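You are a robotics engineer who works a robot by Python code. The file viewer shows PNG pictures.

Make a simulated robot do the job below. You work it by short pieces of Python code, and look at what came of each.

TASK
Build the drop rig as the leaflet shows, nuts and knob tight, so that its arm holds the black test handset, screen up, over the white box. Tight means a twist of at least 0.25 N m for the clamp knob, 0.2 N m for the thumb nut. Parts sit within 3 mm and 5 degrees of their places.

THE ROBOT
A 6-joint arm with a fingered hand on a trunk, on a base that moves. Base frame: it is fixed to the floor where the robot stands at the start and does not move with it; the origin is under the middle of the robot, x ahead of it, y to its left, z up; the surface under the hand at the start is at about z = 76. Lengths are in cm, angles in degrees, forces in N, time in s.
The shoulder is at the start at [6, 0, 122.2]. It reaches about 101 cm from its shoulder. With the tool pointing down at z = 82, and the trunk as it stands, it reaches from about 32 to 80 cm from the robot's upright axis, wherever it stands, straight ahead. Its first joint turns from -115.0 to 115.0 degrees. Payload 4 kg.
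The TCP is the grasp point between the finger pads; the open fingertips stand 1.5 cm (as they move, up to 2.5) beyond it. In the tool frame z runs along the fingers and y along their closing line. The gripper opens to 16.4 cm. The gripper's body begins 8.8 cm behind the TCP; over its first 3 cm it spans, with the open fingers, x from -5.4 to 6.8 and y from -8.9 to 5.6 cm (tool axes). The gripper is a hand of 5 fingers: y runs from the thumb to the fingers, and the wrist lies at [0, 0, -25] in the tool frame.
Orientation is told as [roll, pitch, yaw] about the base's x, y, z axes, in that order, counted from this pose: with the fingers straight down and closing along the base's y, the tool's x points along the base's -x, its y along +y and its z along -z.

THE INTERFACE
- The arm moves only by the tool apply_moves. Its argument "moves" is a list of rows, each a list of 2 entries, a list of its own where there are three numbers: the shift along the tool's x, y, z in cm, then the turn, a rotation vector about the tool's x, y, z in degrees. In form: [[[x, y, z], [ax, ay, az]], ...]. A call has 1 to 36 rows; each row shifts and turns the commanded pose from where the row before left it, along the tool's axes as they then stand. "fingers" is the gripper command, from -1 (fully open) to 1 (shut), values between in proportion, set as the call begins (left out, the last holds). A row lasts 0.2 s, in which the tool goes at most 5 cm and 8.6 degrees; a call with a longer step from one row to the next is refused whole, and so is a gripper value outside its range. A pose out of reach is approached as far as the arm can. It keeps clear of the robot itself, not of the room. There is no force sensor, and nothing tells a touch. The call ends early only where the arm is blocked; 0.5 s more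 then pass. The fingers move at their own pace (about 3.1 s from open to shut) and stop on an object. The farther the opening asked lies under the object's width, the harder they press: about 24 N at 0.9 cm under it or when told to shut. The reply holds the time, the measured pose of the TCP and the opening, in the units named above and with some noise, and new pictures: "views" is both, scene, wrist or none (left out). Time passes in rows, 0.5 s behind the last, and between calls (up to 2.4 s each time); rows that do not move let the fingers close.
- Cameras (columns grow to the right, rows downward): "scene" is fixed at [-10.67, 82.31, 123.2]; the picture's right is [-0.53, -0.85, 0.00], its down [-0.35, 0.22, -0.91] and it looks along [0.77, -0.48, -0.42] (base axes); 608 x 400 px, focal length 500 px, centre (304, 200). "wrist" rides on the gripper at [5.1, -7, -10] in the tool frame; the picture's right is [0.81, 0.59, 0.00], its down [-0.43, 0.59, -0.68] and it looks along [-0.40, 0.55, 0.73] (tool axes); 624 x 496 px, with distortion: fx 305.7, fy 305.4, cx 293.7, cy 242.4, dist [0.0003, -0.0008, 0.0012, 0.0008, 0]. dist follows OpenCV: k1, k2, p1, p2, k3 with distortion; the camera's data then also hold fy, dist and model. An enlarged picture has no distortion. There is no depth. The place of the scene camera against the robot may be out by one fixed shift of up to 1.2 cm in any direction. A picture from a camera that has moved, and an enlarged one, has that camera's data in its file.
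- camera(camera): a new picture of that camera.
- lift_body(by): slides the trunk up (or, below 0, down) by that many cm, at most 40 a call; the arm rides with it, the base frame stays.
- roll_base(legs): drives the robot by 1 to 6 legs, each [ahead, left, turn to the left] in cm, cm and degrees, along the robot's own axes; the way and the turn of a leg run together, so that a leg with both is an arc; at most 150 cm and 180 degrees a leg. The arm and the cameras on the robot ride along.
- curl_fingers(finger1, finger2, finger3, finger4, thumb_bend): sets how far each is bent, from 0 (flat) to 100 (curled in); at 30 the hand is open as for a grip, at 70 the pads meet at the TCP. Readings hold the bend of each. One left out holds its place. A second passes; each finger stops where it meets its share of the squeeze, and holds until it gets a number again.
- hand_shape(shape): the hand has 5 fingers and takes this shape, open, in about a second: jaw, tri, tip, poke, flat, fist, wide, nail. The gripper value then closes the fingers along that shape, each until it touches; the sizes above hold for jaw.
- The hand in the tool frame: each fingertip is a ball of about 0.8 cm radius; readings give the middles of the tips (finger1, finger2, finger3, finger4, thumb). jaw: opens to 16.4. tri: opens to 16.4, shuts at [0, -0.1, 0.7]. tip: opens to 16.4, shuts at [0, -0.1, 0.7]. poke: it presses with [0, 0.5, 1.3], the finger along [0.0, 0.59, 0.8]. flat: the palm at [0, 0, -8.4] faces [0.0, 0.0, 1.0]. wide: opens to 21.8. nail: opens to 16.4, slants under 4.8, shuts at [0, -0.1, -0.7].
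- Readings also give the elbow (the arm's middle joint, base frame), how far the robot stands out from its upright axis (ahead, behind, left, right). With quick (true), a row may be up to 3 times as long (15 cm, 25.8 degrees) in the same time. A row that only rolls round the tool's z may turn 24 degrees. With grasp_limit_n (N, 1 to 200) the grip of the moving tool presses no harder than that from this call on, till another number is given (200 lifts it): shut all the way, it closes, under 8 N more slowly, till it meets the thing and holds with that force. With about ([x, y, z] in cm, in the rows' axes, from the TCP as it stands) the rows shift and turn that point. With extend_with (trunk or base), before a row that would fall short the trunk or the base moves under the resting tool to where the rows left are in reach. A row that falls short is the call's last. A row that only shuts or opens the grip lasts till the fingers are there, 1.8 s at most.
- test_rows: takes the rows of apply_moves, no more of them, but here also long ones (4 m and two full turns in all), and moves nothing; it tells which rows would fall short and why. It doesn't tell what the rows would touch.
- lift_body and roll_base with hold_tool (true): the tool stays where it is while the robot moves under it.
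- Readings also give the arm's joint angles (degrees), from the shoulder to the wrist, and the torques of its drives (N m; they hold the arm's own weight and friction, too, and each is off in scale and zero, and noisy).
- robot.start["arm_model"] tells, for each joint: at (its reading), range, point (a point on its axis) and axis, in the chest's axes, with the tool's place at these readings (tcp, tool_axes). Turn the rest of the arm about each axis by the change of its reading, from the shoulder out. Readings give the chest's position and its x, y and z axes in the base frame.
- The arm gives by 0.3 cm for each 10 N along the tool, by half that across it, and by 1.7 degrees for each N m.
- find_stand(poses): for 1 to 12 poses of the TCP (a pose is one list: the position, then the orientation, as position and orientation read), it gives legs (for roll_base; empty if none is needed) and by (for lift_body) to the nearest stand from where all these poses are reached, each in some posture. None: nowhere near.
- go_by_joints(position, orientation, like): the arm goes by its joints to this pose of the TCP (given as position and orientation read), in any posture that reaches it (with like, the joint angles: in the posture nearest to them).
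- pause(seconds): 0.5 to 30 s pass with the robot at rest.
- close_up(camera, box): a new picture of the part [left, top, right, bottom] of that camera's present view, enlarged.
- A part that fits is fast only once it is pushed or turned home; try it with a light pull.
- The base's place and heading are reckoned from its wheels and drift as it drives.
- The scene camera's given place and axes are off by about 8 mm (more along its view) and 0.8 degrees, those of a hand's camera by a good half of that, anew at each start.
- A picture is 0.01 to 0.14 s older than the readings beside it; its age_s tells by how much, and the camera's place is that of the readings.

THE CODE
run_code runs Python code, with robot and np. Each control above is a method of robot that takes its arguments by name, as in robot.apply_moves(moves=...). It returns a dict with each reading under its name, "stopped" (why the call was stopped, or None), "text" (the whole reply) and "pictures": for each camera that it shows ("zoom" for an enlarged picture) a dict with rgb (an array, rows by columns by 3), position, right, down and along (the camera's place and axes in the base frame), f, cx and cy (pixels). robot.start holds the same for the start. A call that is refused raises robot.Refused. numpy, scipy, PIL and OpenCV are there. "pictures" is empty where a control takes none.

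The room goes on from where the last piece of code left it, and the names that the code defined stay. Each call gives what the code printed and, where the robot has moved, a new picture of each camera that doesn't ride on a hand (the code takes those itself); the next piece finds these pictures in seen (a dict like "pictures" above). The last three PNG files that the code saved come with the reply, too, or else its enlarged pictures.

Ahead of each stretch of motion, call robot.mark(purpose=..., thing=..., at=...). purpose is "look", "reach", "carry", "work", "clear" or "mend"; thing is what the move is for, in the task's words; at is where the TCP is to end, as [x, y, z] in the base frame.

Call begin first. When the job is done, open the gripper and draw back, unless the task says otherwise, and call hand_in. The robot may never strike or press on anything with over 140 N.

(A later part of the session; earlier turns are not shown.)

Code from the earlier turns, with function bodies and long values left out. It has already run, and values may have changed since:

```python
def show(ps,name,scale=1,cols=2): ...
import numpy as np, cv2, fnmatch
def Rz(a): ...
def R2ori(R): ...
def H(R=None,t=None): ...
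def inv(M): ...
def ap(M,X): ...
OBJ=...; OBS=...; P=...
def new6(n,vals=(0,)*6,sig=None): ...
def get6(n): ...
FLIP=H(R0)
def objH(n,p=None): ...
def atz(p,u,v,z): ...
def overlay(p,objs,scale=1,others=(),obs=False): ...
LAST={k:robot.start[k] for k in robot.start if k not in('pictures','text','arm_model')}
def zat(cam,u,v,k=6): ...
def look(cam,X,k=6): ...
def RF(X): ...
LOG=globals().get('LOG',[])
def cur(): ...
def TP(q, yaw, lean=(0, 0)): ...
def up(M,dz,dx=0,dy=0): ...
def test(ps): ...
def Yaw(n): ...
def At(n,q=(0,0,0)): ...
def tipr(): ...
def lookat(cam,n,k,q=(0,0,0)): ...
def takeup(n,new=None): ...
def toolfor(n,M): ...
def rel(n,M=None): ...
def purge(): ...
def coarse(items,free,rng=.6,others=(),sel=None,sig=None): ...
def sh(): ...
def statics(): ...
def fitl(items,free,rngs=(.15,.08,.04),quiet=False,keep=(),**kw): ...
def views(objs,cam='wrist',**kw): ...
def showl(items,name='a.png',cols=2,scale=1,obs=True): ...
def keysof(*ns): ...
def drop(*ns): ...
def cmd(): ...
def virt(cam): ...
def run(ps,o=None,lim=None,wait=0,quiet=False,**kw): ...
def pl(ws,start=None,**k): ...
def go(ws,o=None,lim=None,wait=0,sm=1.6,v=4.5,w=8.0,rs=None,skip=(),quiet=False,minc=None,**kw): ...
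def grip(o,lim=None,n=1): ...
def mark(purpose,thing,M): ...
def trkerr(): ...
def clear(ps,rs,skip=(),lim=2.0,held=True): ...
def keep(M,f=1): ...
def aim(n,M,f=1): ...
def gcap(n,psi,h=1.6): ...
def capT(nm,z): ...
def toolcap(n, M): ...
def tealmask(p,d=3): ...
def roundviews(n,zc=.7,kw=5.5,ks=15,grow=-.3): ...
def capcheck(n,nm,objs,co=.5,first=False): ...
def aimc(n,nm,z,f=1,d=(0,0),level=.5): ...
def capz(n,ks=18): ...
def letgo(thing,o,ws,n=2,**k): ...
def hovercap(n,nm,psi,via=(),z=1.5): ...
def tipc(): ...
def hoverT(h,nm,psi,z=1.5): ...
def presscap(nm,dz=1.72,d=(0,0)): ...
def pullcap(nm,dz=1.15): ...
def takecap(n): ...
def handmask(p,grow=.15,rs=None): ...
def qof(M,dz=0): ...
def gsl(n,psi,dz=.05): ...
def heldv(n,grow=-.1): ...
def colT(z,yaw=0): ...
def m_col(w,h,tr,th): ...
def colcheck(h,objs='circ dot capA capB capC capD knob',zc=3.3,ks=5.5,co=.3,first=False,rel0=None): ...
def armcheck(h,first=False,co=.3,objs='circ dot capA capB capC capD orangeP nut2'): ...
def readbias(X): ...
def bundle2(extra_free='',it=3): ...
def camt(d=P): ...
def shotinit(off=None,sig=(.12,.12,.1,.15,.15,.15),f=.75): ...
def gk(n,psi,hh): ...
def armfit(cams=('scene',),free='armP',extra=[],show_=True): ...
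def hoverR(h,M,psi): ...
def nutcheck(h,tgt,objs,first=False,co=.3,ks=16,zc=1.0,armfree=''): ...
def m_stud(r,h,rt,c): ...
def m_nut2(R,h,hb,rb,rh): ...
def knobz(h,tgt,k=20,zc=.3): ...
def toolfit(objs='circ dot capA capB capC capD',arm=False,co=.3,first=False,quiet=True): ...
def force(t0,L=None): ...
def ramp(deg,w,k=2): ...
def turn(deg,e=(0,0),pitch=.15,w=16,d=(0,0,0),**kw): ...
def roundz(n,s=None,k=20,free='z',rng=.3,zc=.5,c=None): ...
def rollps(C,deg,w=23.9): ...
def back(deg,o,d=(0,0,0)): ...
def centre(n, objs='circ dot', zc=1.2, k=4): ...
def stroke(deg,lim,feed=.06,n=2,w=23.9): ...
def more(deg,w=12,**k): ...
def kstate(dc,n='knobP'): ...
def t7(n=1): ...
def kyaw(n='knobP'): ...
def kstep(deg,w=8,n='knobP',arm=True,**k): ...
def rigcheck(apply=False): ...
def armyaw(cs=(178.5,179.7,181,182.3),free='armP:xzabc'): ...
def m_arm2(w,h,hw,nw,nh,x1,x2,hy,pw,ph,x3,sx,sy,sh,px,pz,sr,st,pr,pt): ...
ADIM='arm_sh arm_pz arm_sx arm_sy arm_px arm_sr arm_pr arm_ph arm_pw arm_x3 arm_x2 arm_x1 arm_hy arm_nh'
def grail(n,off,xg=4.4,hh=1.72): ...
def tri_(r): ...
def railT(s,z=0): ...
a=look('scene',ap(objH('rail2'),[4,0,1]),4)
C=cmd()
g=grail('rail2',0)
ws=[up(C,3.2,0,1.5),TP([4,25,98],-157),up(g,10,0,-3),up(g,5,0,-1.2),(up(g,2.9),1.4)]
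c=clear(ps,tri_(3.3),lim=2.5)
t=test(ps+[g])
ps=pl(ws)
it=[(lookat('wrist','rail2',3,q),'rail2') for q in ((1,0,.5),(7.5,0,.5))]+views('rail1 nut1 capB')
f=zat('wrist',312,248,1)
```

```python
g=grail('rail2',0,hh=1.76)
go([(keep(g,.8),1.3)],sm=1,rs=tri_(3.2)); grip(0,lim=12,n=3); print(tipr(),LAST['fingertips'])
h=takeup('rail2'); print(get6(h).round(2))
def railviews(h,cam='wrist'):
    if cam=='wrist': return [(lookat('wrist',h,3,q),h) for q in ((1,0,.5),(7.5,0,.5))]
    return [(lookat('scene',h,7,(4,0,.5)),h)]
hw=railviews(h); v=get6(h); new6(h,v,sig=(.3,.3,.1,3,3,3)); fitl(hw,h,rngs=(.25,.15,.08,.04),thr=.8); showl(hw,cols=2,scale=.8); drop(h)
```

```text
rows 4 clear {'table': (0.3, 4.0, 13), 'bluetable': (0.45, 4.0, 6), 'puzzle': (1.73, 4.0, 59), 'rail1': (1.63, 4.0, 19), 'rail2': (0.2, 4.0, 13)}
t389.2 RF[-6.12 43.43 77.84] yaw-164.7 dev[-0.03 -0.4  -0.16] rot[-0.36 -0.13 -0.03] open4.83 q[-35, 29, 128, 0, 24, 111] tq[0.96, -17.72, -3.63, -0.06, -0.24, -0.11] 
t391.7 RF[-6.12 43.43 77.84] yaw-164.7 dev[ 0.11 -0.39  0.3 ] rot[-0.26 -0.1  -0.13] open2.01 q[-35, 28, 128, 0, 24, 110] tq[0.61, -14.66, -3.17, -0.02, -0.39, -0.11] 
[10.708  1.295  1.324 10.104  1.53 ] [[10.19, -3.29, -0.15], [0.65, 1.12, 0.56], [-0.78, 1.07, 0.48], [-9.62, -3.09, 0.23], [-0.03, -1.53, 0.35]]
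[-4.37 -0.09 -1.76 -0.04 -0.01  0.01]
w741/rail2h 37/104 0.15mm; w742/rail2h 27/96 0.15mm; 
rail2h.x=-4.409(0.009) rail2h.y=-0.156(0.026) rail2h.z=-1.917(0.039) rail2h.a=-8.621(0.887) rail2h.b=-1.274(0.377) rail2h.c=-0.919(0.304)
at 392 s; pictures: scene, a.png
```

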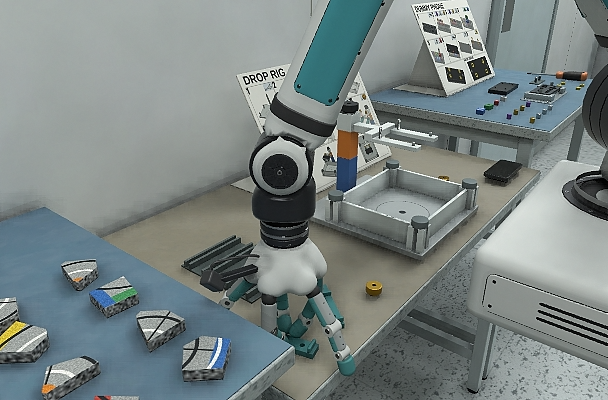

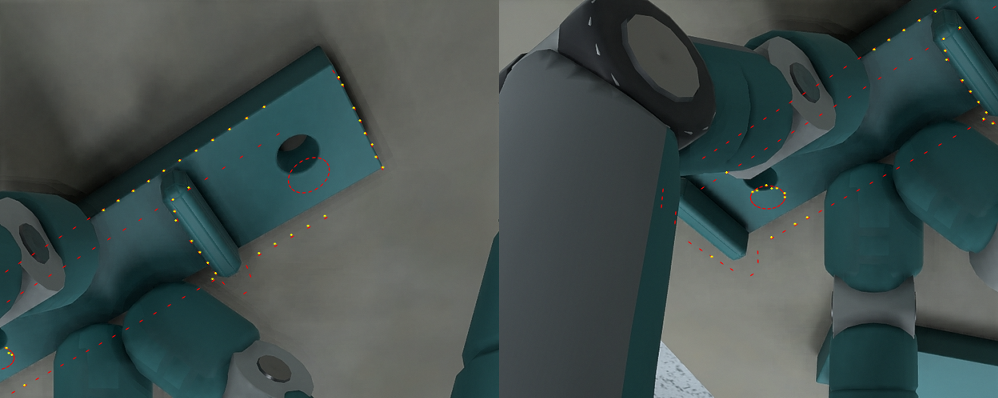

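```python
shotinit(); OBJ['rail2'].pop('ghost'); OBJ[h]['ghost']=True; drop('rail2'); v0=get6('rail2').copy()
hw=railviews('rail2'); it=views('rail1 nut1'); 
if it: fitl(it,sh(),thr=.8)
coarse(hw,'rail2:xy',.6); fitl(hw,'rail2:xyc',rngs=(.2,.1,.05),thr=.8); print((get6('rail2')-v0).round(2)); trkerr()
print('in hand',(inv(cur()@FLIP)@objH('rail2'))[:3,3].round(2),LAST['bend'])
s=lookat('scene','rail2',9,(4.4,0,1)); w=lookat('wrist','rail2',5,(4.4,0,.8))
show([overlay(s,['rail2'],1,[]),overlay(w,['rail2'],1,[]),overlay(hw[0][0],['rail2'],1,[],True)],'a.png',1,3)
```

```text
w745/rail1 36/105 0.03mm; w746/nut1 65/105 0.14mm; 
s180.x=0.360(0.036) s180.y=-0.282(0.049) s180.z=0.250(0.047) s180.a=-0.170(0.087) s180.b=-0.107(0.127) s180.c=-0.109(0.107)
shift wrist rail2 [-0.09 -0.27] q2.6; shift wrist rail2 [-0.19 -0.2 ] q2.2; 
w743/rail2 75/99 0.08mm; w744/rail2 47/94 0.11mm; 
rail2.x=40.269(0.004) rail2.y=59.171(0.005) rail2.c=-145.347(0.072)
[-0.13  0.26  0.    0.    0.   -0.21]
true-cmd [ 0.246 -0.385  0.25 ] [-0.2  -0.05 -0.11] true-read [ 0.13  0.   -0.05] [0.07 0.05 0.03]
in hand [-4.43 -0.35 -2.17] [16.0, 68.0, 68.0, 21.0, 65.0]
at 392 s; pictures: a.png
```

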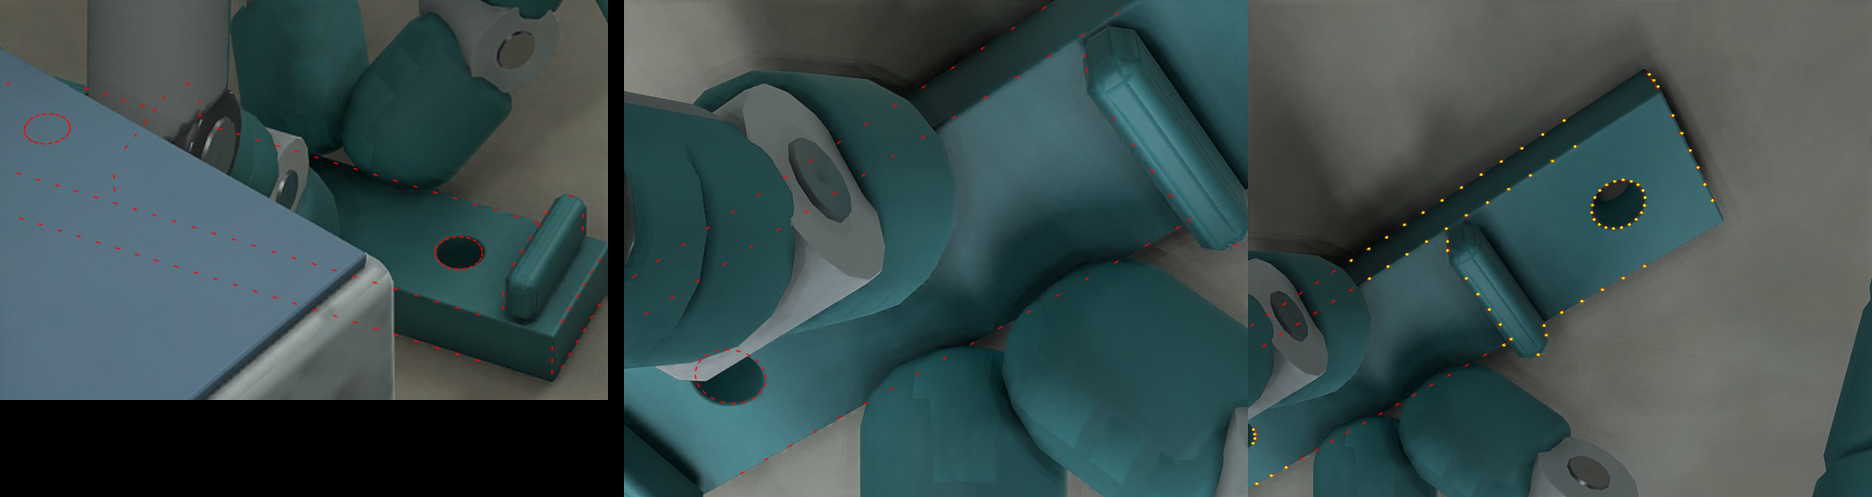

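```python
C=cmd(); T=up(C@H(None,[0,-.15,0]),-.38); mark('mend','teal rail',T)
run([C,C,C]+pl([(T,.3)],sm=1)[1:],o=4.5); T0r=np.array(LOG[-3]['joint torques']); print('F',force(T0r),np.array(LAST['fingertips']).round(2).tolist())
shotinit(); hw=railviews('rail2'); it=views('rail1 nut1'); fitl(it+hw,sh(),thr=.8); trkerr()
print('in hand',(inv(cur()@FLIP)@objH('rail2'))[:3,3].round(2))
s=lookat('scene','rail2',12,(4.4,0,1)); w=lookat('wrist','rail2',4,(4.4,0,.8))
show([overlay(s,['rail2'],1,[]),overlay(w,['rail2'],1,[])],'a.png',1,2)
```

```text
t393.7 RF[-6.16 43.57 77.46] yaw-164.7 dev[-0.07 -0.43  0.04] rot[-0.26 -0.1  -0.03] open4.54 q[-35, 29, 128, 0, 23, 111] tq[0.08, -14.79, -3.4, -0.04, -0.29, -0.02] 
F [ 0.3 -1.6  5.9] [[11.35, -3.61, -1.09], [1.82, 2.46, 0.69], [-1.79, 2.39, 0.58], [-11.18, -3.74, -1.1], [0.01, -2.97, 0.6]]
w751/rail1 47/105 0.07mm; w752/nut1 29/106 0.26mm; w749/rail2 16/102 0.07mm; w750/rail2 18/95 0.26mm; 
s181.x=0.125(0.009) s181.y=-0.221(0.014) s181.z=0.305(0.020) s181.a=0.111(0.058) s181.b=-0.214(0.101) s181.c=-0.002(0.047)
true-cmd [ 0.045 -0.249  0.306] [ 0.03 -0.24 -0.  ] true-read [0.12 0.18 0.27] [ 0.3  -0.14  0.03]
in hand [-4.58 -0.   -1.87]
at 394 s; pictures: scene, a.png
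```

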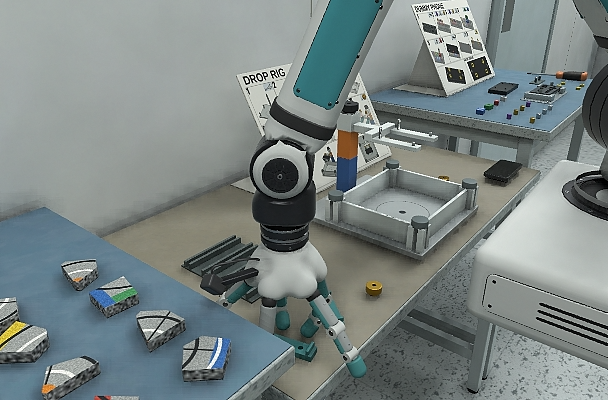

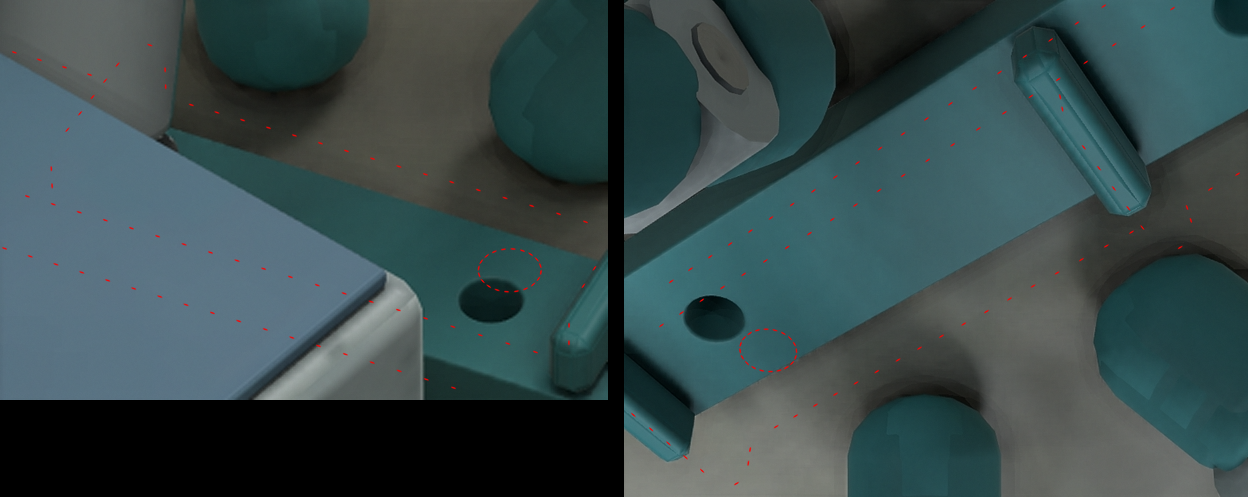

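```python
for p,n in it+hw: OBS.pop((p['id'],n),None)
drop('rail2'); shotinit(); fitl(it,sh(),thr=.8); trkerr(); v0=get6('rail2').copy(); al=hw+[(w,'rail2'),(s,'rail2')]
coarse(al[:3],'rail2:xy',1.0); fitl(al[:3],'rail2:xyc',rngs=(.2,.1,.05),thr=.8); fitl(al+it,'rail2:xyc '+sh(),rngs=(.08,.05),thr=.8); print((get6('rail2')-v0).round(2)); trkerr()
X=inv(cur()@FLIP)@objH('rail2'); print('in hand',X[:3,3].round(2),ap(X,[4.4,0,0]).round(2),np.degrees(np.arctan2(X[1,0],X[0,0])))
showl(al,cols=2,scale=.7)
```

```text
w751/rail1 45/102 0.09mm; w752/nut1 30/106 0.19mm; 
s181.x=0.196(0.039) s181.y=-0.470(0.052) s181.z=0.138(0.047) s181.a=0.078(0.086) s181.b=-0.165(0.121) s181.c=-0.087(0.121)
true-cmd [ 0.03  -0.508  0.139] [ 0.02 -0.18 -0.09] true-read [ 0.1  -0.08  0.1 ] [ 0.28 -0.08 -0.05]
shift wrist rail2 [-0.44 -0.35] q2.5; shift wrist rail2 [-0.55 -0.31] q2.6; shift wrist rail2 [-0.53 -0.3 ] q2.2; 
w749/rail2 81/88 0.03mm; w750/rail2 70/91 0.04mm; w754/rail2 78/91 0.05mm; 
rail2.x=39.830(0.003) rail2.y=59.506(0.004) rail2.c=-146.151(0.046)
w749/rail2 82/88 0.04mm; w750/rail2 70/91 0.04mm; w754/rail2 79/92 0.05mm; s753/rail2 36/90 0.07mm; w751/rail1 44/101 0.10mm; w752/nut1 30/106 0.19mm; 
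rail2.x=39.968(0.016) rail2.y=59.455(0.008) rail2.c=-146.425(0.080) s181.x=0.318(0.013) s181.y=-0.502(0.010) s181.z=0.146(0.009) s181.a=0.179(0.038) s181.b=-0.111(0.085) s181.c=-0.362(0.059)
[-0.3   0.28  0.    0.    0.   -1.08]
true-cmd [ 0.134 -0.578  0.146] [ 0.13 -0.16 -0.36] true-read [ 0.21 -0.15  0.11] [ 0.4  -0.07 -0.33]
in hand [-4.5  -0.77 -1.71] [-0.1  -0.85 -1.7 ] -0.9506712569172064
at 394 s; pictures: a.png
```

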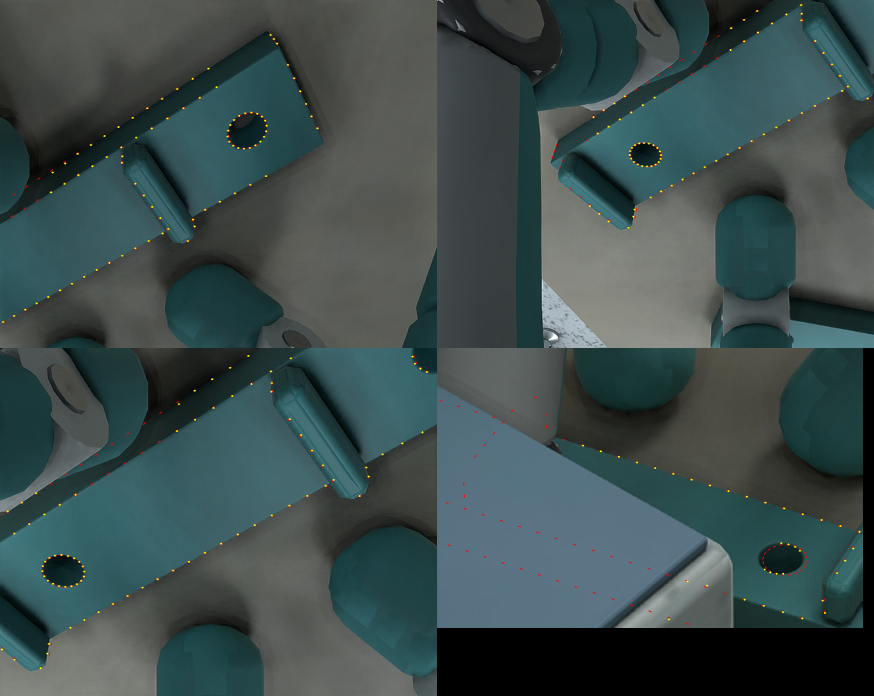

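```python
C=cmd(); T=up(C@H(Rz(.9),[.1,-.62,0]),.1)
go([(up(T,.3),.5),(T,.3)],sm=1); print('F',force(T0r))
grip(0,lim=6,n=4); print('F',force(T0r),np.array(LAST['fingertips']).round(2).tolist(),LAST['bend'])
drop('rail2'); shotinit(); hw=railviews('rail2'); w=lookat('wrist','rail2',4,(4.4,0,.8)); s=lookat('scene','rail2',12,(4.4,0,1)); al=hw+[(w,'rail2')]
coarse(al,'rail2:xy',.7); fitl(al,'rail2:xyc '+sh()+':z',rngs=(.2,.1,.05),thr=.8); X=inv(cur()@FLIP)@objH('rail2'); print('in hand',ap(X,[4.4,0,0]).round(2),np.degrees(np.arctan2(X[1,0],X[0,0])))
show([overlay(s,['rail2'],1,[]),overlay(w,['rail2'],1,[])],'a.png',1,2); drop('rail2')
```

```text
t394.8 RF[-6.22 44.2  77.56] yaw-165.6 dev[-0.1  -0.35 -0.  ] rot[-0.29 -0.    0.37] open4.53 q[-36, 29, 127, 0, 24, 112] tq[1.0, -16.07, -3.39, -0.14, -0.21, -0.07] 
F [-0.3  0.2  3.1]
t396.5 RF[-6.22 44.2  77.56] yaw-165.6 dev[-0.12 -0.38 -0.04] rot[-0.39 -0.03  0.37] open2.38 q[-36, 29, 127, 0, 24, 112] tq[0.59, -16.23, -3.86, -0.25, 0.04, -0.01] 
F [0.3 0.3 0.8] [[10.6, -3.38, -0.51], [1.02, 1.57, 0.58], [-1.11, 1.56, 0.62], [-10.69, -3.45, -0.49], [-0.08, -1.74, 0.52]] [12.0, 65.0, 65.0, 12.0, 64.0]
shift wrist rail2 [-0.16 -0.09] q3.3; shift wrist rail2 [-0.21 -0.08] q3.2; shift wrist rail2 [-0.22 -0.07] q3.0; 
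w755/rail2 65/93 0.05mm; w756/rail2 50/96 0.05mm; w757/rail2 60/99 0.06mm; 
rail2.x=39.793(0.004) rail2.y=59.566(0.007) rail2.c=-146.768(0.052) s183.z=0.002(0.010)
in hand [ 0.03 -0.15 -1.65] -0.9495474192955548
at 397 s; pictures: scene, a.png
```

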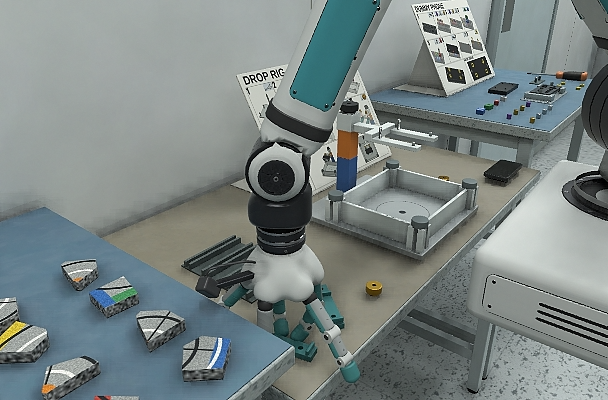

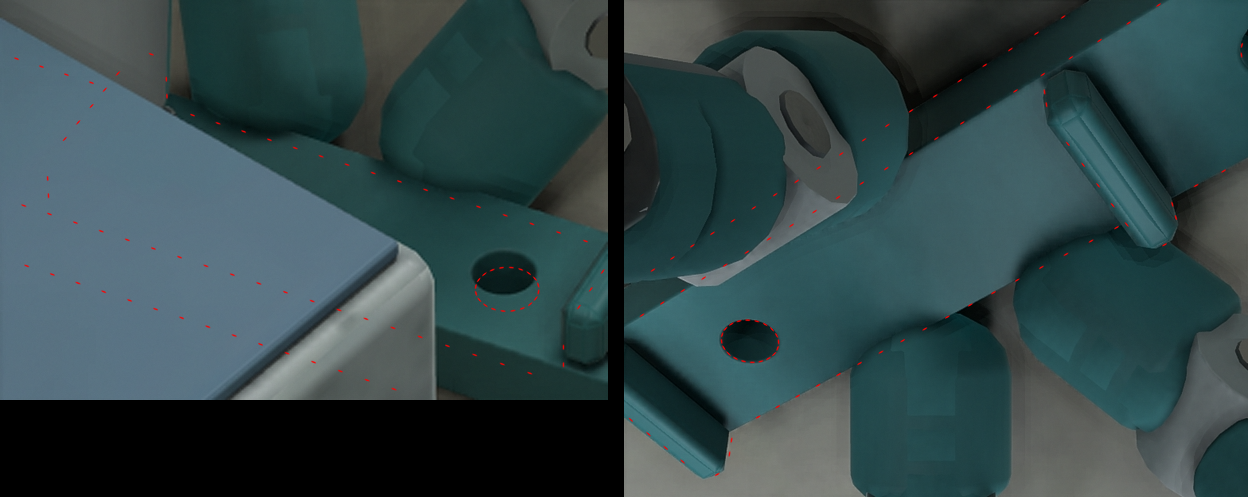

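```python
OBJ['rail2']['ghost']=True; OBJ[h].pop('ghost',None); new6(h,[-4.4,-.1,-1.52,0,0,-.9],sig=(.3,.3,.2,4,3,3))
C=cmd(); mark('carry','teal rail',railT(-1)@H(None,[4.4,0,1.5])); go([(up(C,1.2,0,-.3),.7),(up(C,3,0,-2.5),1.5)],sm=1.2)
def railfit(h,co=.4,scene=True,lm=()):
    drop(h); hw=railviews(h); hs=railviews(h,'scene') if scene else []; v=get6(h); new6(h,v,sig=(.3,.3,.2,4,3,3))
    coarse(hw,h+':xy',co); fitl(hw,h,rngs=(.2,.12,.07,.04),thr=.8); return hw,hs
shotinit(); hw,hs=railfit(h); print(np.array(LAST['fingertips']).round(2).tolist()); showl(hw+hs,cols=3,scale=.7); drop(h)
```

```text
t397.9 RF[-6.22 41.7  80.56] yaw-165.6 dev[ 0.11 -0.33 -0.17] rot[-0.29 -0.    0.37] open2.39 q[-33, 23, 130, 0, 26, 109] tq[0.48, -15.78, -4.51, -0.2, 0.01, 0.01] 
shift wrist rail2h [-0.07 -0.03] q3.4; shift wrist rail2h [ 0.   -0.08] q3.3; 
w759/rail2h 70/99 0.04mm; w760/rail2h 50/96 0.04mm; 
rail2h.x=-4.374(0.006) rail2h.y=-0.108(0.023) rail2h.z=-1.636(0.033) rail2h.a=-0.416(0.391) rail2h.b=0.444(0.273) rail2h.c=-0.653(0.177)
[[9.91, -3.32, -0.06], [1.02, 1.57, 0.58], [-1.11, 1.56, 0.62], [-9.02, -2.99, 0.49], [-0.08, -1.74, 0.52]]
at 398 s; pictures: scene, a.png
```

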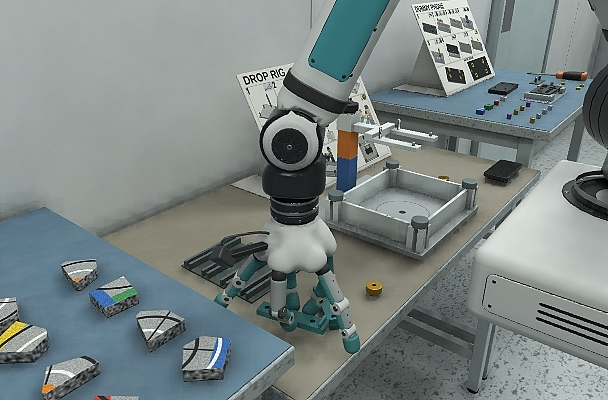

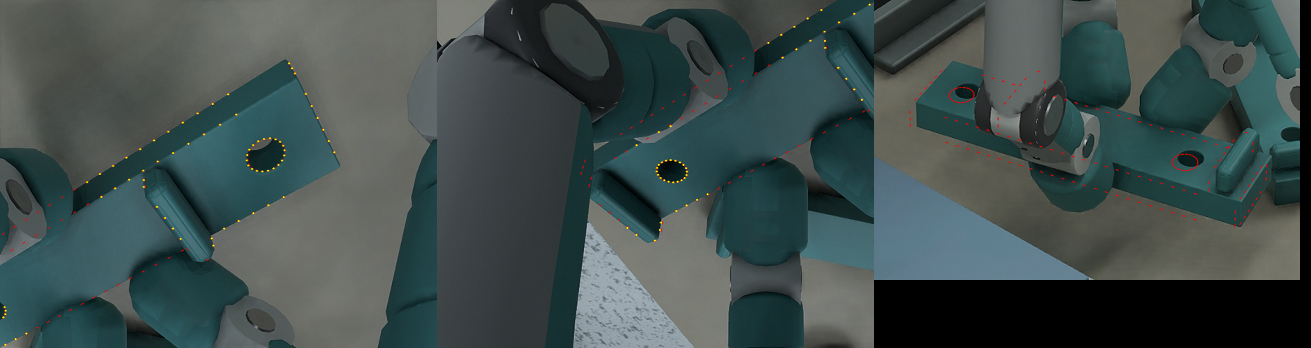

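```python
C=cmd(); T=up(toolfor(h,railT(-1,P['arm_sh']+.8)),.15,-.1,0); print(RF(T[:3,3]),qof(T))
ws=[TP([-5,32,89],-168),TP([-2,16,98.5],-175),up(T,1.6,0,1.5),(T,.9)]
ps=pl(ws,v=4); c=clear(ps,[9.5,1.9,1.9,9.5,1.8],lim=3); t=test(ps)
assert 'every row' in t and min(x[0] for k,x in c.items() if 'table' not in k)>.65
go(ws,v=4); print(tipr())
shotinit(); f=zat('wrist',312,248,1); s=lookat('scene',h,6,(4,0,-1)); show([overlay(f,[h,'armP','circ'],1,[]),overlay(s,[h,'armP'],1,[])],'a.png',1,2)
```

```text
[-0.125  3.215 97.979] ([23, 5, 121, -1, 54, 66], 0.0)
rows 15 clear {'table': (2.98, 0.0, 13), 'rail1': (2.95, 0.0, 19), 'armP': (2.98, 15.0, 13), 'held:table': (2.97, 0.0, 30), 'held:armP': (1.31, 15.0, 42)}
every row is in reach
fingertips at the last pose, as now bent (base frame): [[63.8, 27.3, 97.9], [57.3, 19.5, 97.4], [55.3, 18.7, 97.4], [46.2, 20.1, 97.5], [55.1, 22.3, 97.4]]
t401.5 RF[-0.12  3.22 97.98] yaw-178.5 dev[ 0.15 -0.35  0.2 ] rot[-0.12 -0.21  0.25] open2.39 q[24, 6, 121, 0, 54, 65] tq[0.34, -13.91, -7.21, -0.16, -0.1, -0.02] 
[10.451  1.872  1.834  9.421  1.96 ]
at 402 s; pictures: scene, a.png
```

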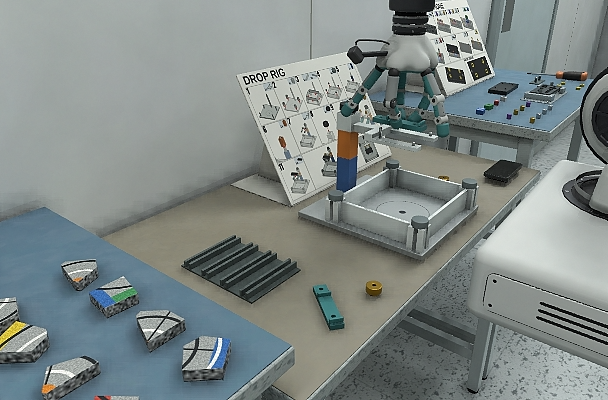

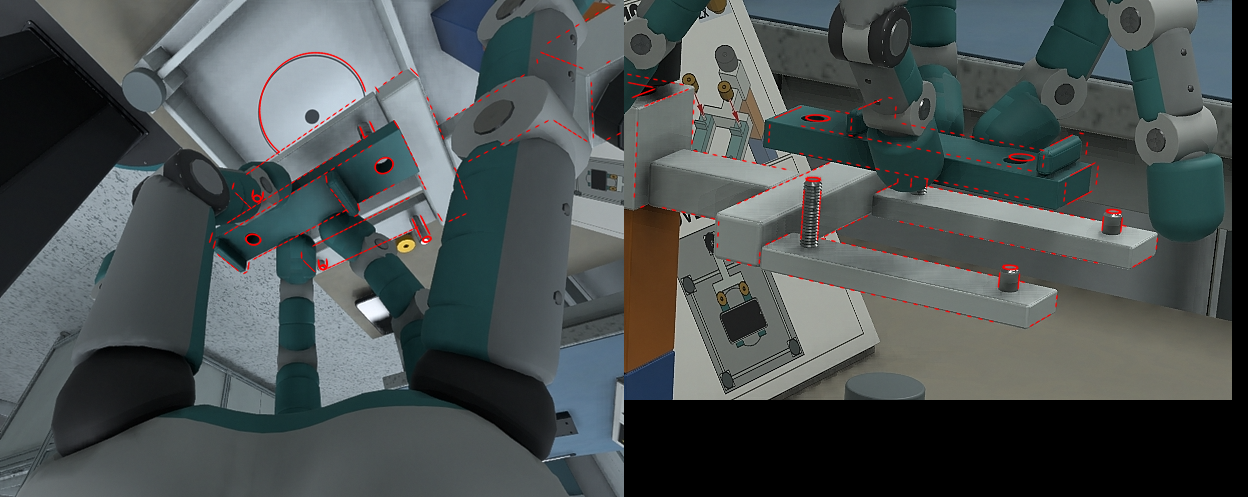

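```python
def railcheck(h,s_,first=False,co=.3,armfree='armP '+ADIM,objs='circ dot capA capB capC capD'):
    if first: shotinit()
    it=views(objs); cc=[x for x in it if x[1] in('circ','dot')]; print([n for p,n in it])
    if cc: coarse(cc,sh()+':xyabc',co,others=statics())
    fitl(it,sh(),rngs=(.15,.1,.06),thr=.7,quiet=True)
    hw,hs=railfit(h,.5 if first else .25)
    aw=[(lookat('wrist','armP',3,q),'armP') for q in ((9.5,s_*3.6,1.2),(15,s_*3.6,.8),(11,-s_*3.6,1.2))]
    for p,n in aw: tealmask(p)
    fitl(aw+it,sh()+' '+armfree,rngs=(.15,.1,.06),thr=.8,quiet=True,keep=keysof('armP','circ','dot'))
    fitl(hw+hs+aw+it,h+' '+sh()+' '+armfree,rngs=(.12,.07,.04),thr=.8,keep=keysof('armP')); trkerr()
    X=inv(railT(s_))@objH(h,virt('scene')); print('rel',rel(h,railT(s_)),'pin',(ap(X,[P['rail_x2'],0,0])-[P['arm_px']-P['arm_sx'],0,0]).round(3))
    showl(hw+hs+aw,cols=3,scale=.65); drop(h); purge(); return hw,hs,aw,it
_=railcheck(h,-1,True,.5)
```

```text
['circ', 'dot', 'capB']
shift wrist circ [-0.14  0.21] q4.6; shift wrist dot [-0.11  0.23] q4.7; 
shift wrist rail2h [ 0.   -0.01] q3.4; shift wrist rail2h [-0.02 -0.05] q2.9; 
w767/rail2h 72/100 0.04mm; w768/rail2h 54/97 0.04mm; 
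rail2h.x=-4.389(0.006) rail2h.y=-0.097(0.022) rail2h.z=-1.631(0.034) rail2h.a=0.350(0.377) rail2h.b=0.619(0.283) rail2h.c=-1.283(0.178)
w767/rail2h 72/100 0.03mm; w768/rail2h 53/97 0.03mm; s769/rail2h 95/152 0.10mm; w770/armP 43/58 0.05mm; w771/armP 29/81 0.04mm; w772/armP 70/119 0.10mm; w764/circ 69/69 0.04mm; w765/dot 32/32 0.06mm; w766/capB 72/80 0.06mm; 
rail2h.x=-4.392(0.004) rail2h.y=-0.105(0.009) rail2h.z=-1.618(0.009) rail2h.a=0.355(0.270) rail2h.b=0.756(0.076) rail2h.c=-1.209(0.078) s185.x=0.255(0.010) s185.y=0.045(0.011) s185.z=0.041(0.007) s185.a=0.110(0.033) s185.b=-0.323(0.029) s185.c=0.182(0.022) armP.x=13.911(0.005) armP.y=-0.034(0.007) armP.z=14.885(0.008) armP.a=0.034(0.038) armP.b=-0.005(0.040) armP.c=180.694(0.032) arm_sh=2.186(0.006) arm_pz=0.711(0.006) arm_sx=9.527(0.006) arm_sy=3.578(0.005) arm_px=16.480(0.006) arm_sr=0.267(0.002) arm_pr=0.293(0.004) arm_ph=0.753(0.008) arm_pw=1.990(0.017) arm_x3=17.656(0.010) arm_x2=8.331(0.009) arm_x1=6.663(0.008) arm_hy=4.467(0.013) arm_nh=1.570(0.007)
true-cmd [ 0.256 -0.042  0.041] [-0.   -0.34  0.18] true-read [ 0.1   0.3  -0.16] [ 0.12 -0.13 -0.07]
rel [-0.176  0.03   3.222  0.663  0.698 -0.232] pin [-0.175  0.002  3.137]
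at 402 s; pictures: a.png
```

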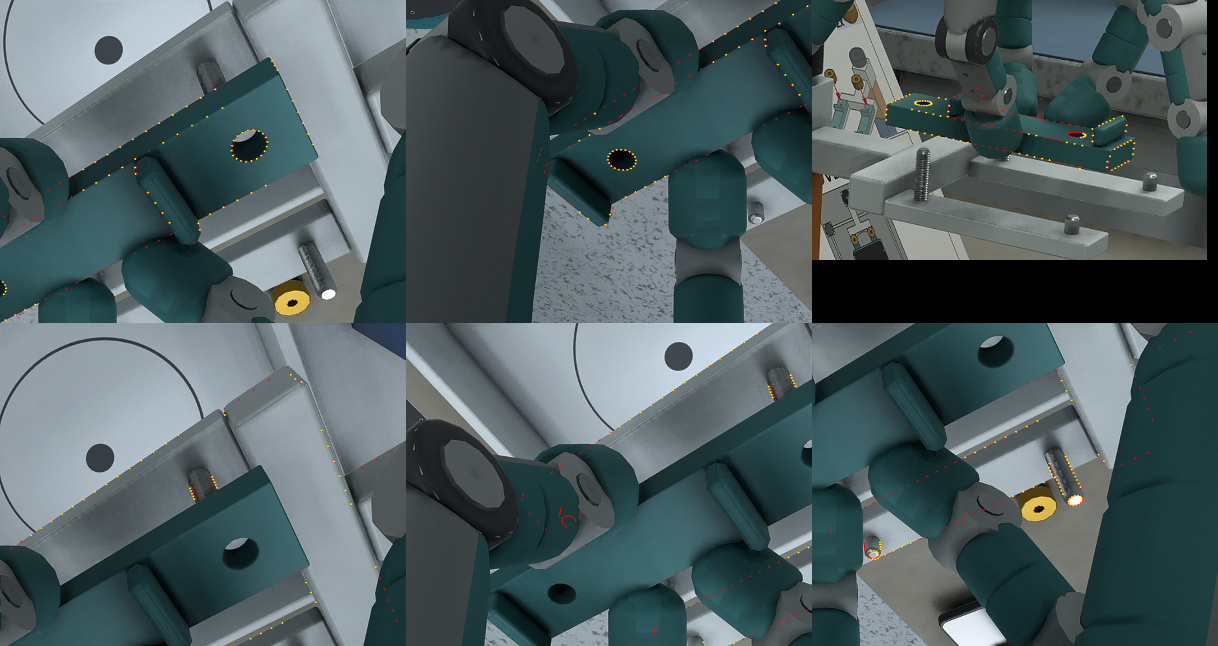

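```python
go([(aim(h,railT(-1,P['arm_sh']+.25),.85),.5)],sm=1)
_=railcheck(h,-1)
```

```text
t402.5 RF[-0.24  3.2  97.24] yaw-178.2 dev[ 0.13 -0.32  0.15] rot[-0.09 -0.44  0.08] open2.39 q[24, 6, 121, 0, 53, 65] tq[0.78, -13.49, -6.77, -0.12, -0.11, -0.08] 
['circ', 'dot', 'capB']
shift wrist circ [-0.05 -0.02] q4.6; shift wrist dot [-0.04 -0.11] q4.7; 
shift wrist rail2h [ 0.   -0.03] q3.3; shift wrist rail2h [ 0.02 -0.02] q3.1; 
w776/rail2h 73/100 0.03mm; w777/rail2h 55/97 0.05mm; 
rail2h.x=-4.413(0.006) rail2h.y=-0.162(0.022) rail2h.z=-1.591(0.034) rail2h.a=1.008(0.385) rail2h.b=1.108(0.277) rail2h.c=-0.583(0.171)
w776/rail2h 72/100 0.04mm; w777/rail2h 55/97 0.04mm; s778/rail2h 97/152 0.07mm; w779/armP 31/47 0.03mm; w780/armP 15/53 0.02mm; w781/armP 67/120 0.09mm; w773/circ 70/70 0.03mm; w774/dot 32/32 0.07mm; w775/capB 75/80 0.07mm; 
rail2h.x=-4.416(0.004) rail2h.y=-0.171(0.008) rail2h.z=-1.575(0.009) rail2h.a=0.982(0.275) rail2h.b=1.257(0.075) rail2h.c=-0.507(0.077) s186.x=0.251(0.008) s186.y=-0.035(0.010) s186.z=0.045(0.007) s186.a=0.082(0.031) s186.b=-0.394(0.026) s186.c=-0.030(0.022) armP.x=13.911(0.004) armP.y=-0.033(0.006) armP.z=14.887(0.008) armP.a=0.030(0.036) armP.b=-0.013(0.039) armP.c=180.693(0.025) arm_sh=2.185(0.005) arm_pz=0.710(0.006) arm_sx=9.525(0.005) arm_sy=3.576(0.004) arm_px=16.481(0.006) arm_sr=0.269(0.002) arm_pr=0.293(0.004) arm_ph=0.755(0.008) arm_pw=1.982(0.014) arm_x3=17.657(0.010) arm_x2=8.336(0.008) arm_x1=6.663(0.006) arm_hy=4.468(0.013) arm_nh=1.569(0.007)
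true-cmd [ 0.225 -0.116  0.045] [-0.05 -0.4  -0.03] true-read [ 0.09  0.21 -0.1 ] [ 0.03  0.04 -0.11]
rel [-0.033  0.03   2.489  0.665  0.613  0.52 ] pin [-0.035  0.093  2.416]
at 403 s; pictures: scene, a.png
```

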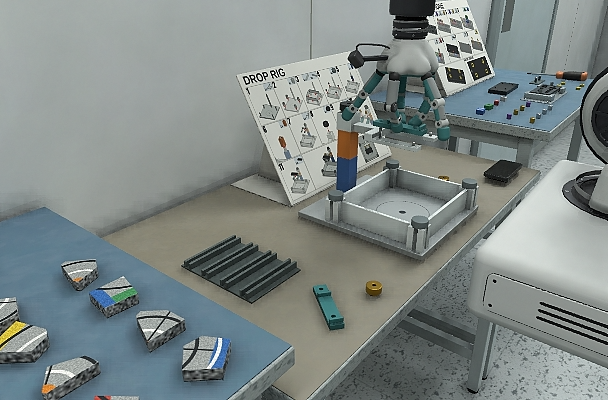

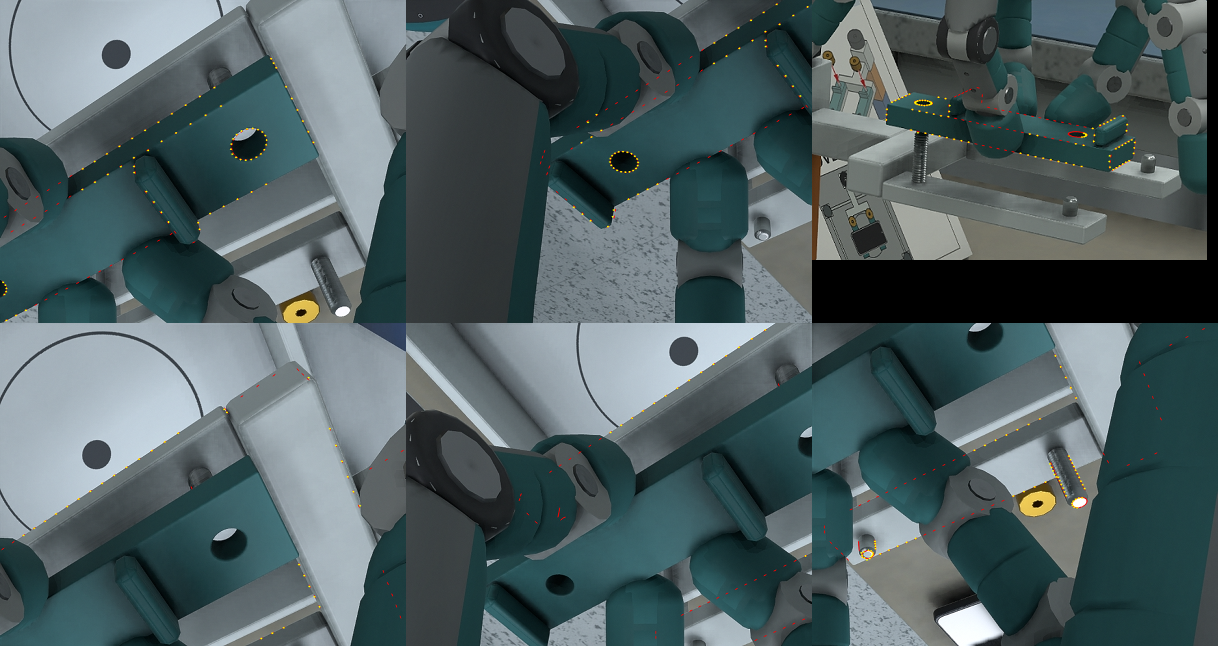

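```python
go([(aim(h,railT(-1,1.95),.95),.3),(aim(h,railT(-1,1.0),.95),.45)],sm=1)
_=railcheck(h,-1,armfree='')
```

```text
t403.8 RF[-0.25  3.25 95.8 ] yaw-178.8 dev[ 0.16 -0.5   0.01] rot[-0.06 -0.52  0.09] open2.39 q[25, 9, 121, 0, 52, 64] tq[0.78, -14.44, -6.99, -0.11, -0.41, -0.02] 
['circ', 'dot', 'capB']
shift wrist circ [-0.2  -0.29] q4.5; shift wrist dot [-0.15 -0.14] q4.6; 
shift wrist rail2h [-0.01 -0.01] q3.2; shift wrist rail2h [ 0.02 -0.02] q3.2; 
w785/rail2h 77/106 0.05mm; w786/rail2h 56/97 0.05mm; 
rail2h.x=-4.434(0.004) rail2h.y=-0.283(0.019) rail2h.z=-1.430(0.028) rail2h.a=0.746(0.386) rail2h.b=2.892(0.223) rail2h.c=0.589(0.141)
w785/rail2h 79/108 0.06mm; w786/rail2h 55/97 0.05mm; s787/rail2h 96/149 0.07mm; w788/armP 31/53 0.07mm; w789/armP 15/41 0.05mm; w790/armP 54/118 0.12mm; w782/circ 70/72 0.03mm; w783/dot 32/32 0.08mm; w784/capB 73/80 0.06mm; 
rail2h.x=-4.423(0.003) rail2h.y=-0.280(0.009) rail2h.z=-1.431(0.009) rail2h.a=0.919(0.278) rail2h.b=3.062(0.077) rail2h.c=0.685(0.078) s187.x=0.347(0.006) s187.y=-0.192(0.008) s187.z=-0.006(0.006) s187.a=0.020(0.025) s187.b=-0.418(0.022) s187.c=0.047(0.020)
true-cmd [ 0.263 -0.296 -0.007] [-0.12 -0.4   0.05] true-read [ 0.11  0.21 -0.02] [-0.06  0.12 -0.05]
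rel [-0.057  0.076  1.096 -0.011  1.825  1.253] pin [-0.064  0.228  0.874]
at 404 s; pictures: scene, a.png
```

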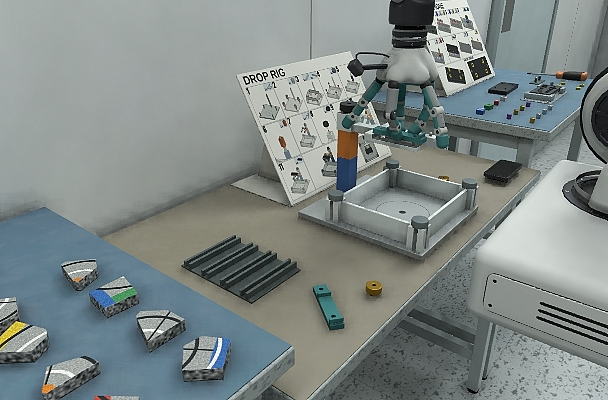

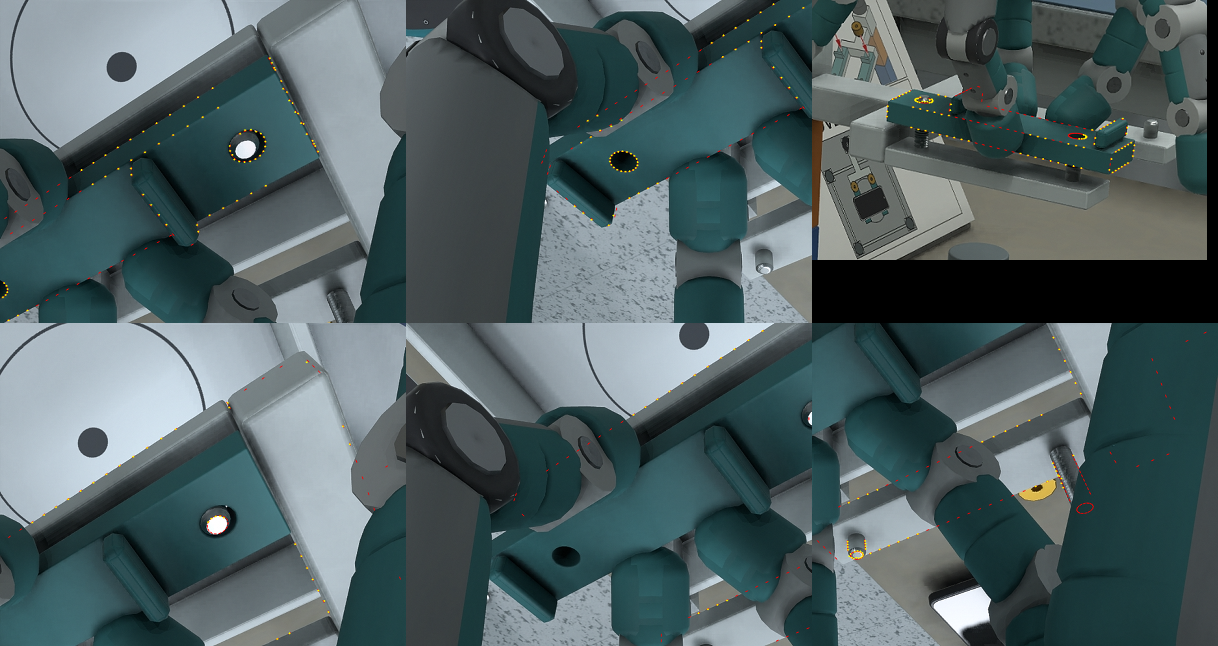

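```python
C=cmd(); T=up(C,-.03,-.05,.13); T[:3,:3]=Rz(-.4)@T[:3,:3]; go([(T,.3)],sm=1)
_=railcheck(h,-1,armfree='')
```

```text
t404.7 RF[-0.3   3.38 95.77] yaw-179.2 dev[ 0.25 -0.47 -0.11] rot[-0.17 -0.22 -0.  ] open2.33 q[24, 8, 121, 0, 52, 65] tq[0.66, -13.86, -6.94, -0.09, 0.09, -0.11] 
['circ', 'dot', 'capB']
shift wrist circ [-0.02  0.11] q4.6; shift wrist dot [0.   0.03] q4.7; 
shift wrist rail2h [-0.01 -0.01] q2.4; shift wrist rail2h [-0.05  0.05] q2.8; 
w794/rail2h 65/93 0.06mm; w795/rail2h 54/97 0.06mm; 
rail2h.x=-4.397(0.007) rail2h.y=-0.238(0.023) rail2h.z=-1.653(0.036) rail2h.a=-1.007(0.384) rail2h.b=0.173(0.294) rail2h.c=-0.252(0.181)
w794/rail2h 65/92 0.04mm; w795/rail2h 56/97 0.05mm; s796/rail2h 85/145 0.12mm; w797/armP 36/59 0.09mm; w798/armP 16/41 0.09mm; w799/armP 51/118 0.10mm; w791/circ 70/73 0.02mm; w792/dot 32/32 0.09mm; w793/capB 72/80 0.06mm; 
rail2h.x=-4.388(0.004) rail2h.y=-0.188(0.009) rail2h.z=-1.730(0.009) rail2h.a=-0.709(0.282) rail2h.b=-0.485(0.080) rail2h.c=-0.651(0.081) s188.x=0.363(0.006) s188.y=-0.155(0.008) s188.z=-0.056(0.006) s188.a=-0.057(0.026) s188.b=-0.416(0.022) s188.c=-0.089(0.020)
true-cmd [ 0.291 -0.267 -0.056] [-0.19 -0.37 -0.09] true-read [0.04 0.2  0.05] [-0.02 -0.15 -0.08]
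rel [ 0.003  0.047  0.714 -1.552 -1.749 -0.61 ] pin [-0.003 -0.024  0.928]
at 405 s; pictures: scene, a.png
```

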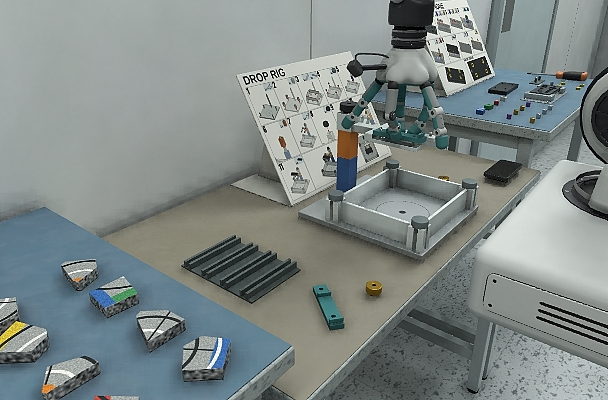

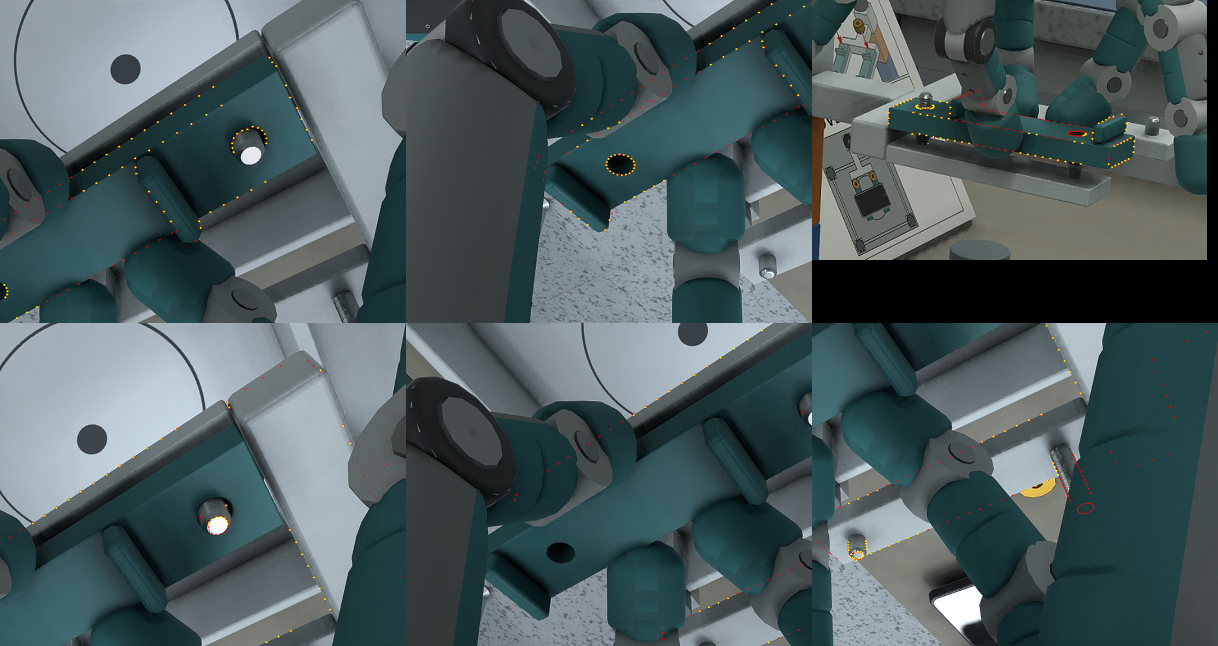

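```python
C=cmd(); go([(up(C,-.98),.3)],sm=1)
_=railcheck(h,-1,armfree='')
```

```text
t405.9 RF[-0.3   3.38 94.79] yaw-179.2 dev[ 0.09 -0.4   0.04] rot[-0.17 -0.22 -0.  ] open2.33 q[24, 9, 122, 0, 51, 65] tq[1.12, -14.09, -6.19, -0.11, -0.06, -0.09] 
['circ', 'dot', 'capB']
shift wrist circ [ 0.14 -0.08] q4.5; shift wrist dot [ 0.11 -0.02] q4.7; 
shift wrist rail2h [0.01 0.07] q2.3; shift wrist rail2h [ 0.02 -0.02] q2.3; 
w803/rail2h 67/95 0.07mm; w804/rail2h 54/97 0.04mm; 
rail2h.x=-4.385(0.008) rail2h.y=-0.109(0.024) rail2h.z=-1.631(0.038) rail2h.a=1.077(0.395) rail2h.b=0.963(0.303) rail2h.c=-0.947(0.181)
w803/rail2h 66/95 0.10mm; w804/rail2h 54/97 0.05mm; s805/rail2h 88/145 0.11mm; w806/armP 40/68 0.05mm; w807/armP 17/42 0.11mm; w808/armP 43/116 0.19mm; w800/circ 67/68 0.04mm; w801/dot 32/32 0.08mm; w802/capB 72/80 0.09mm; 
rail2h.x=-4.396(0.004) rail2h.y=-0.134(0.009) rail2h.z=-1.584(0.010) rail2h.a=1.268(0.289) rail2h.b=1.344(0.083) rail2h.c=-0.736(0.082) s189.x=0.304(0.005) s189.y=-0.132(0.007) s189.z=0.048(0.006) s189.a=0.069(0.023) s189.b=-0.307(0.020) s189.c=-0.127(0.019)
true-cmd [ 0.244 -0.225  0.048] [-0.04 -0.31 -0.13] true-read [0.16 0.17 0.01] [ 0.13 -0.09 -0.12]
rel [ 0.04   0.06  -0.021  0.268  0.022 -0.725] pin [ 0.038 -0.028 -0.024]
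at 406 s; pictures: scene, a.png
```

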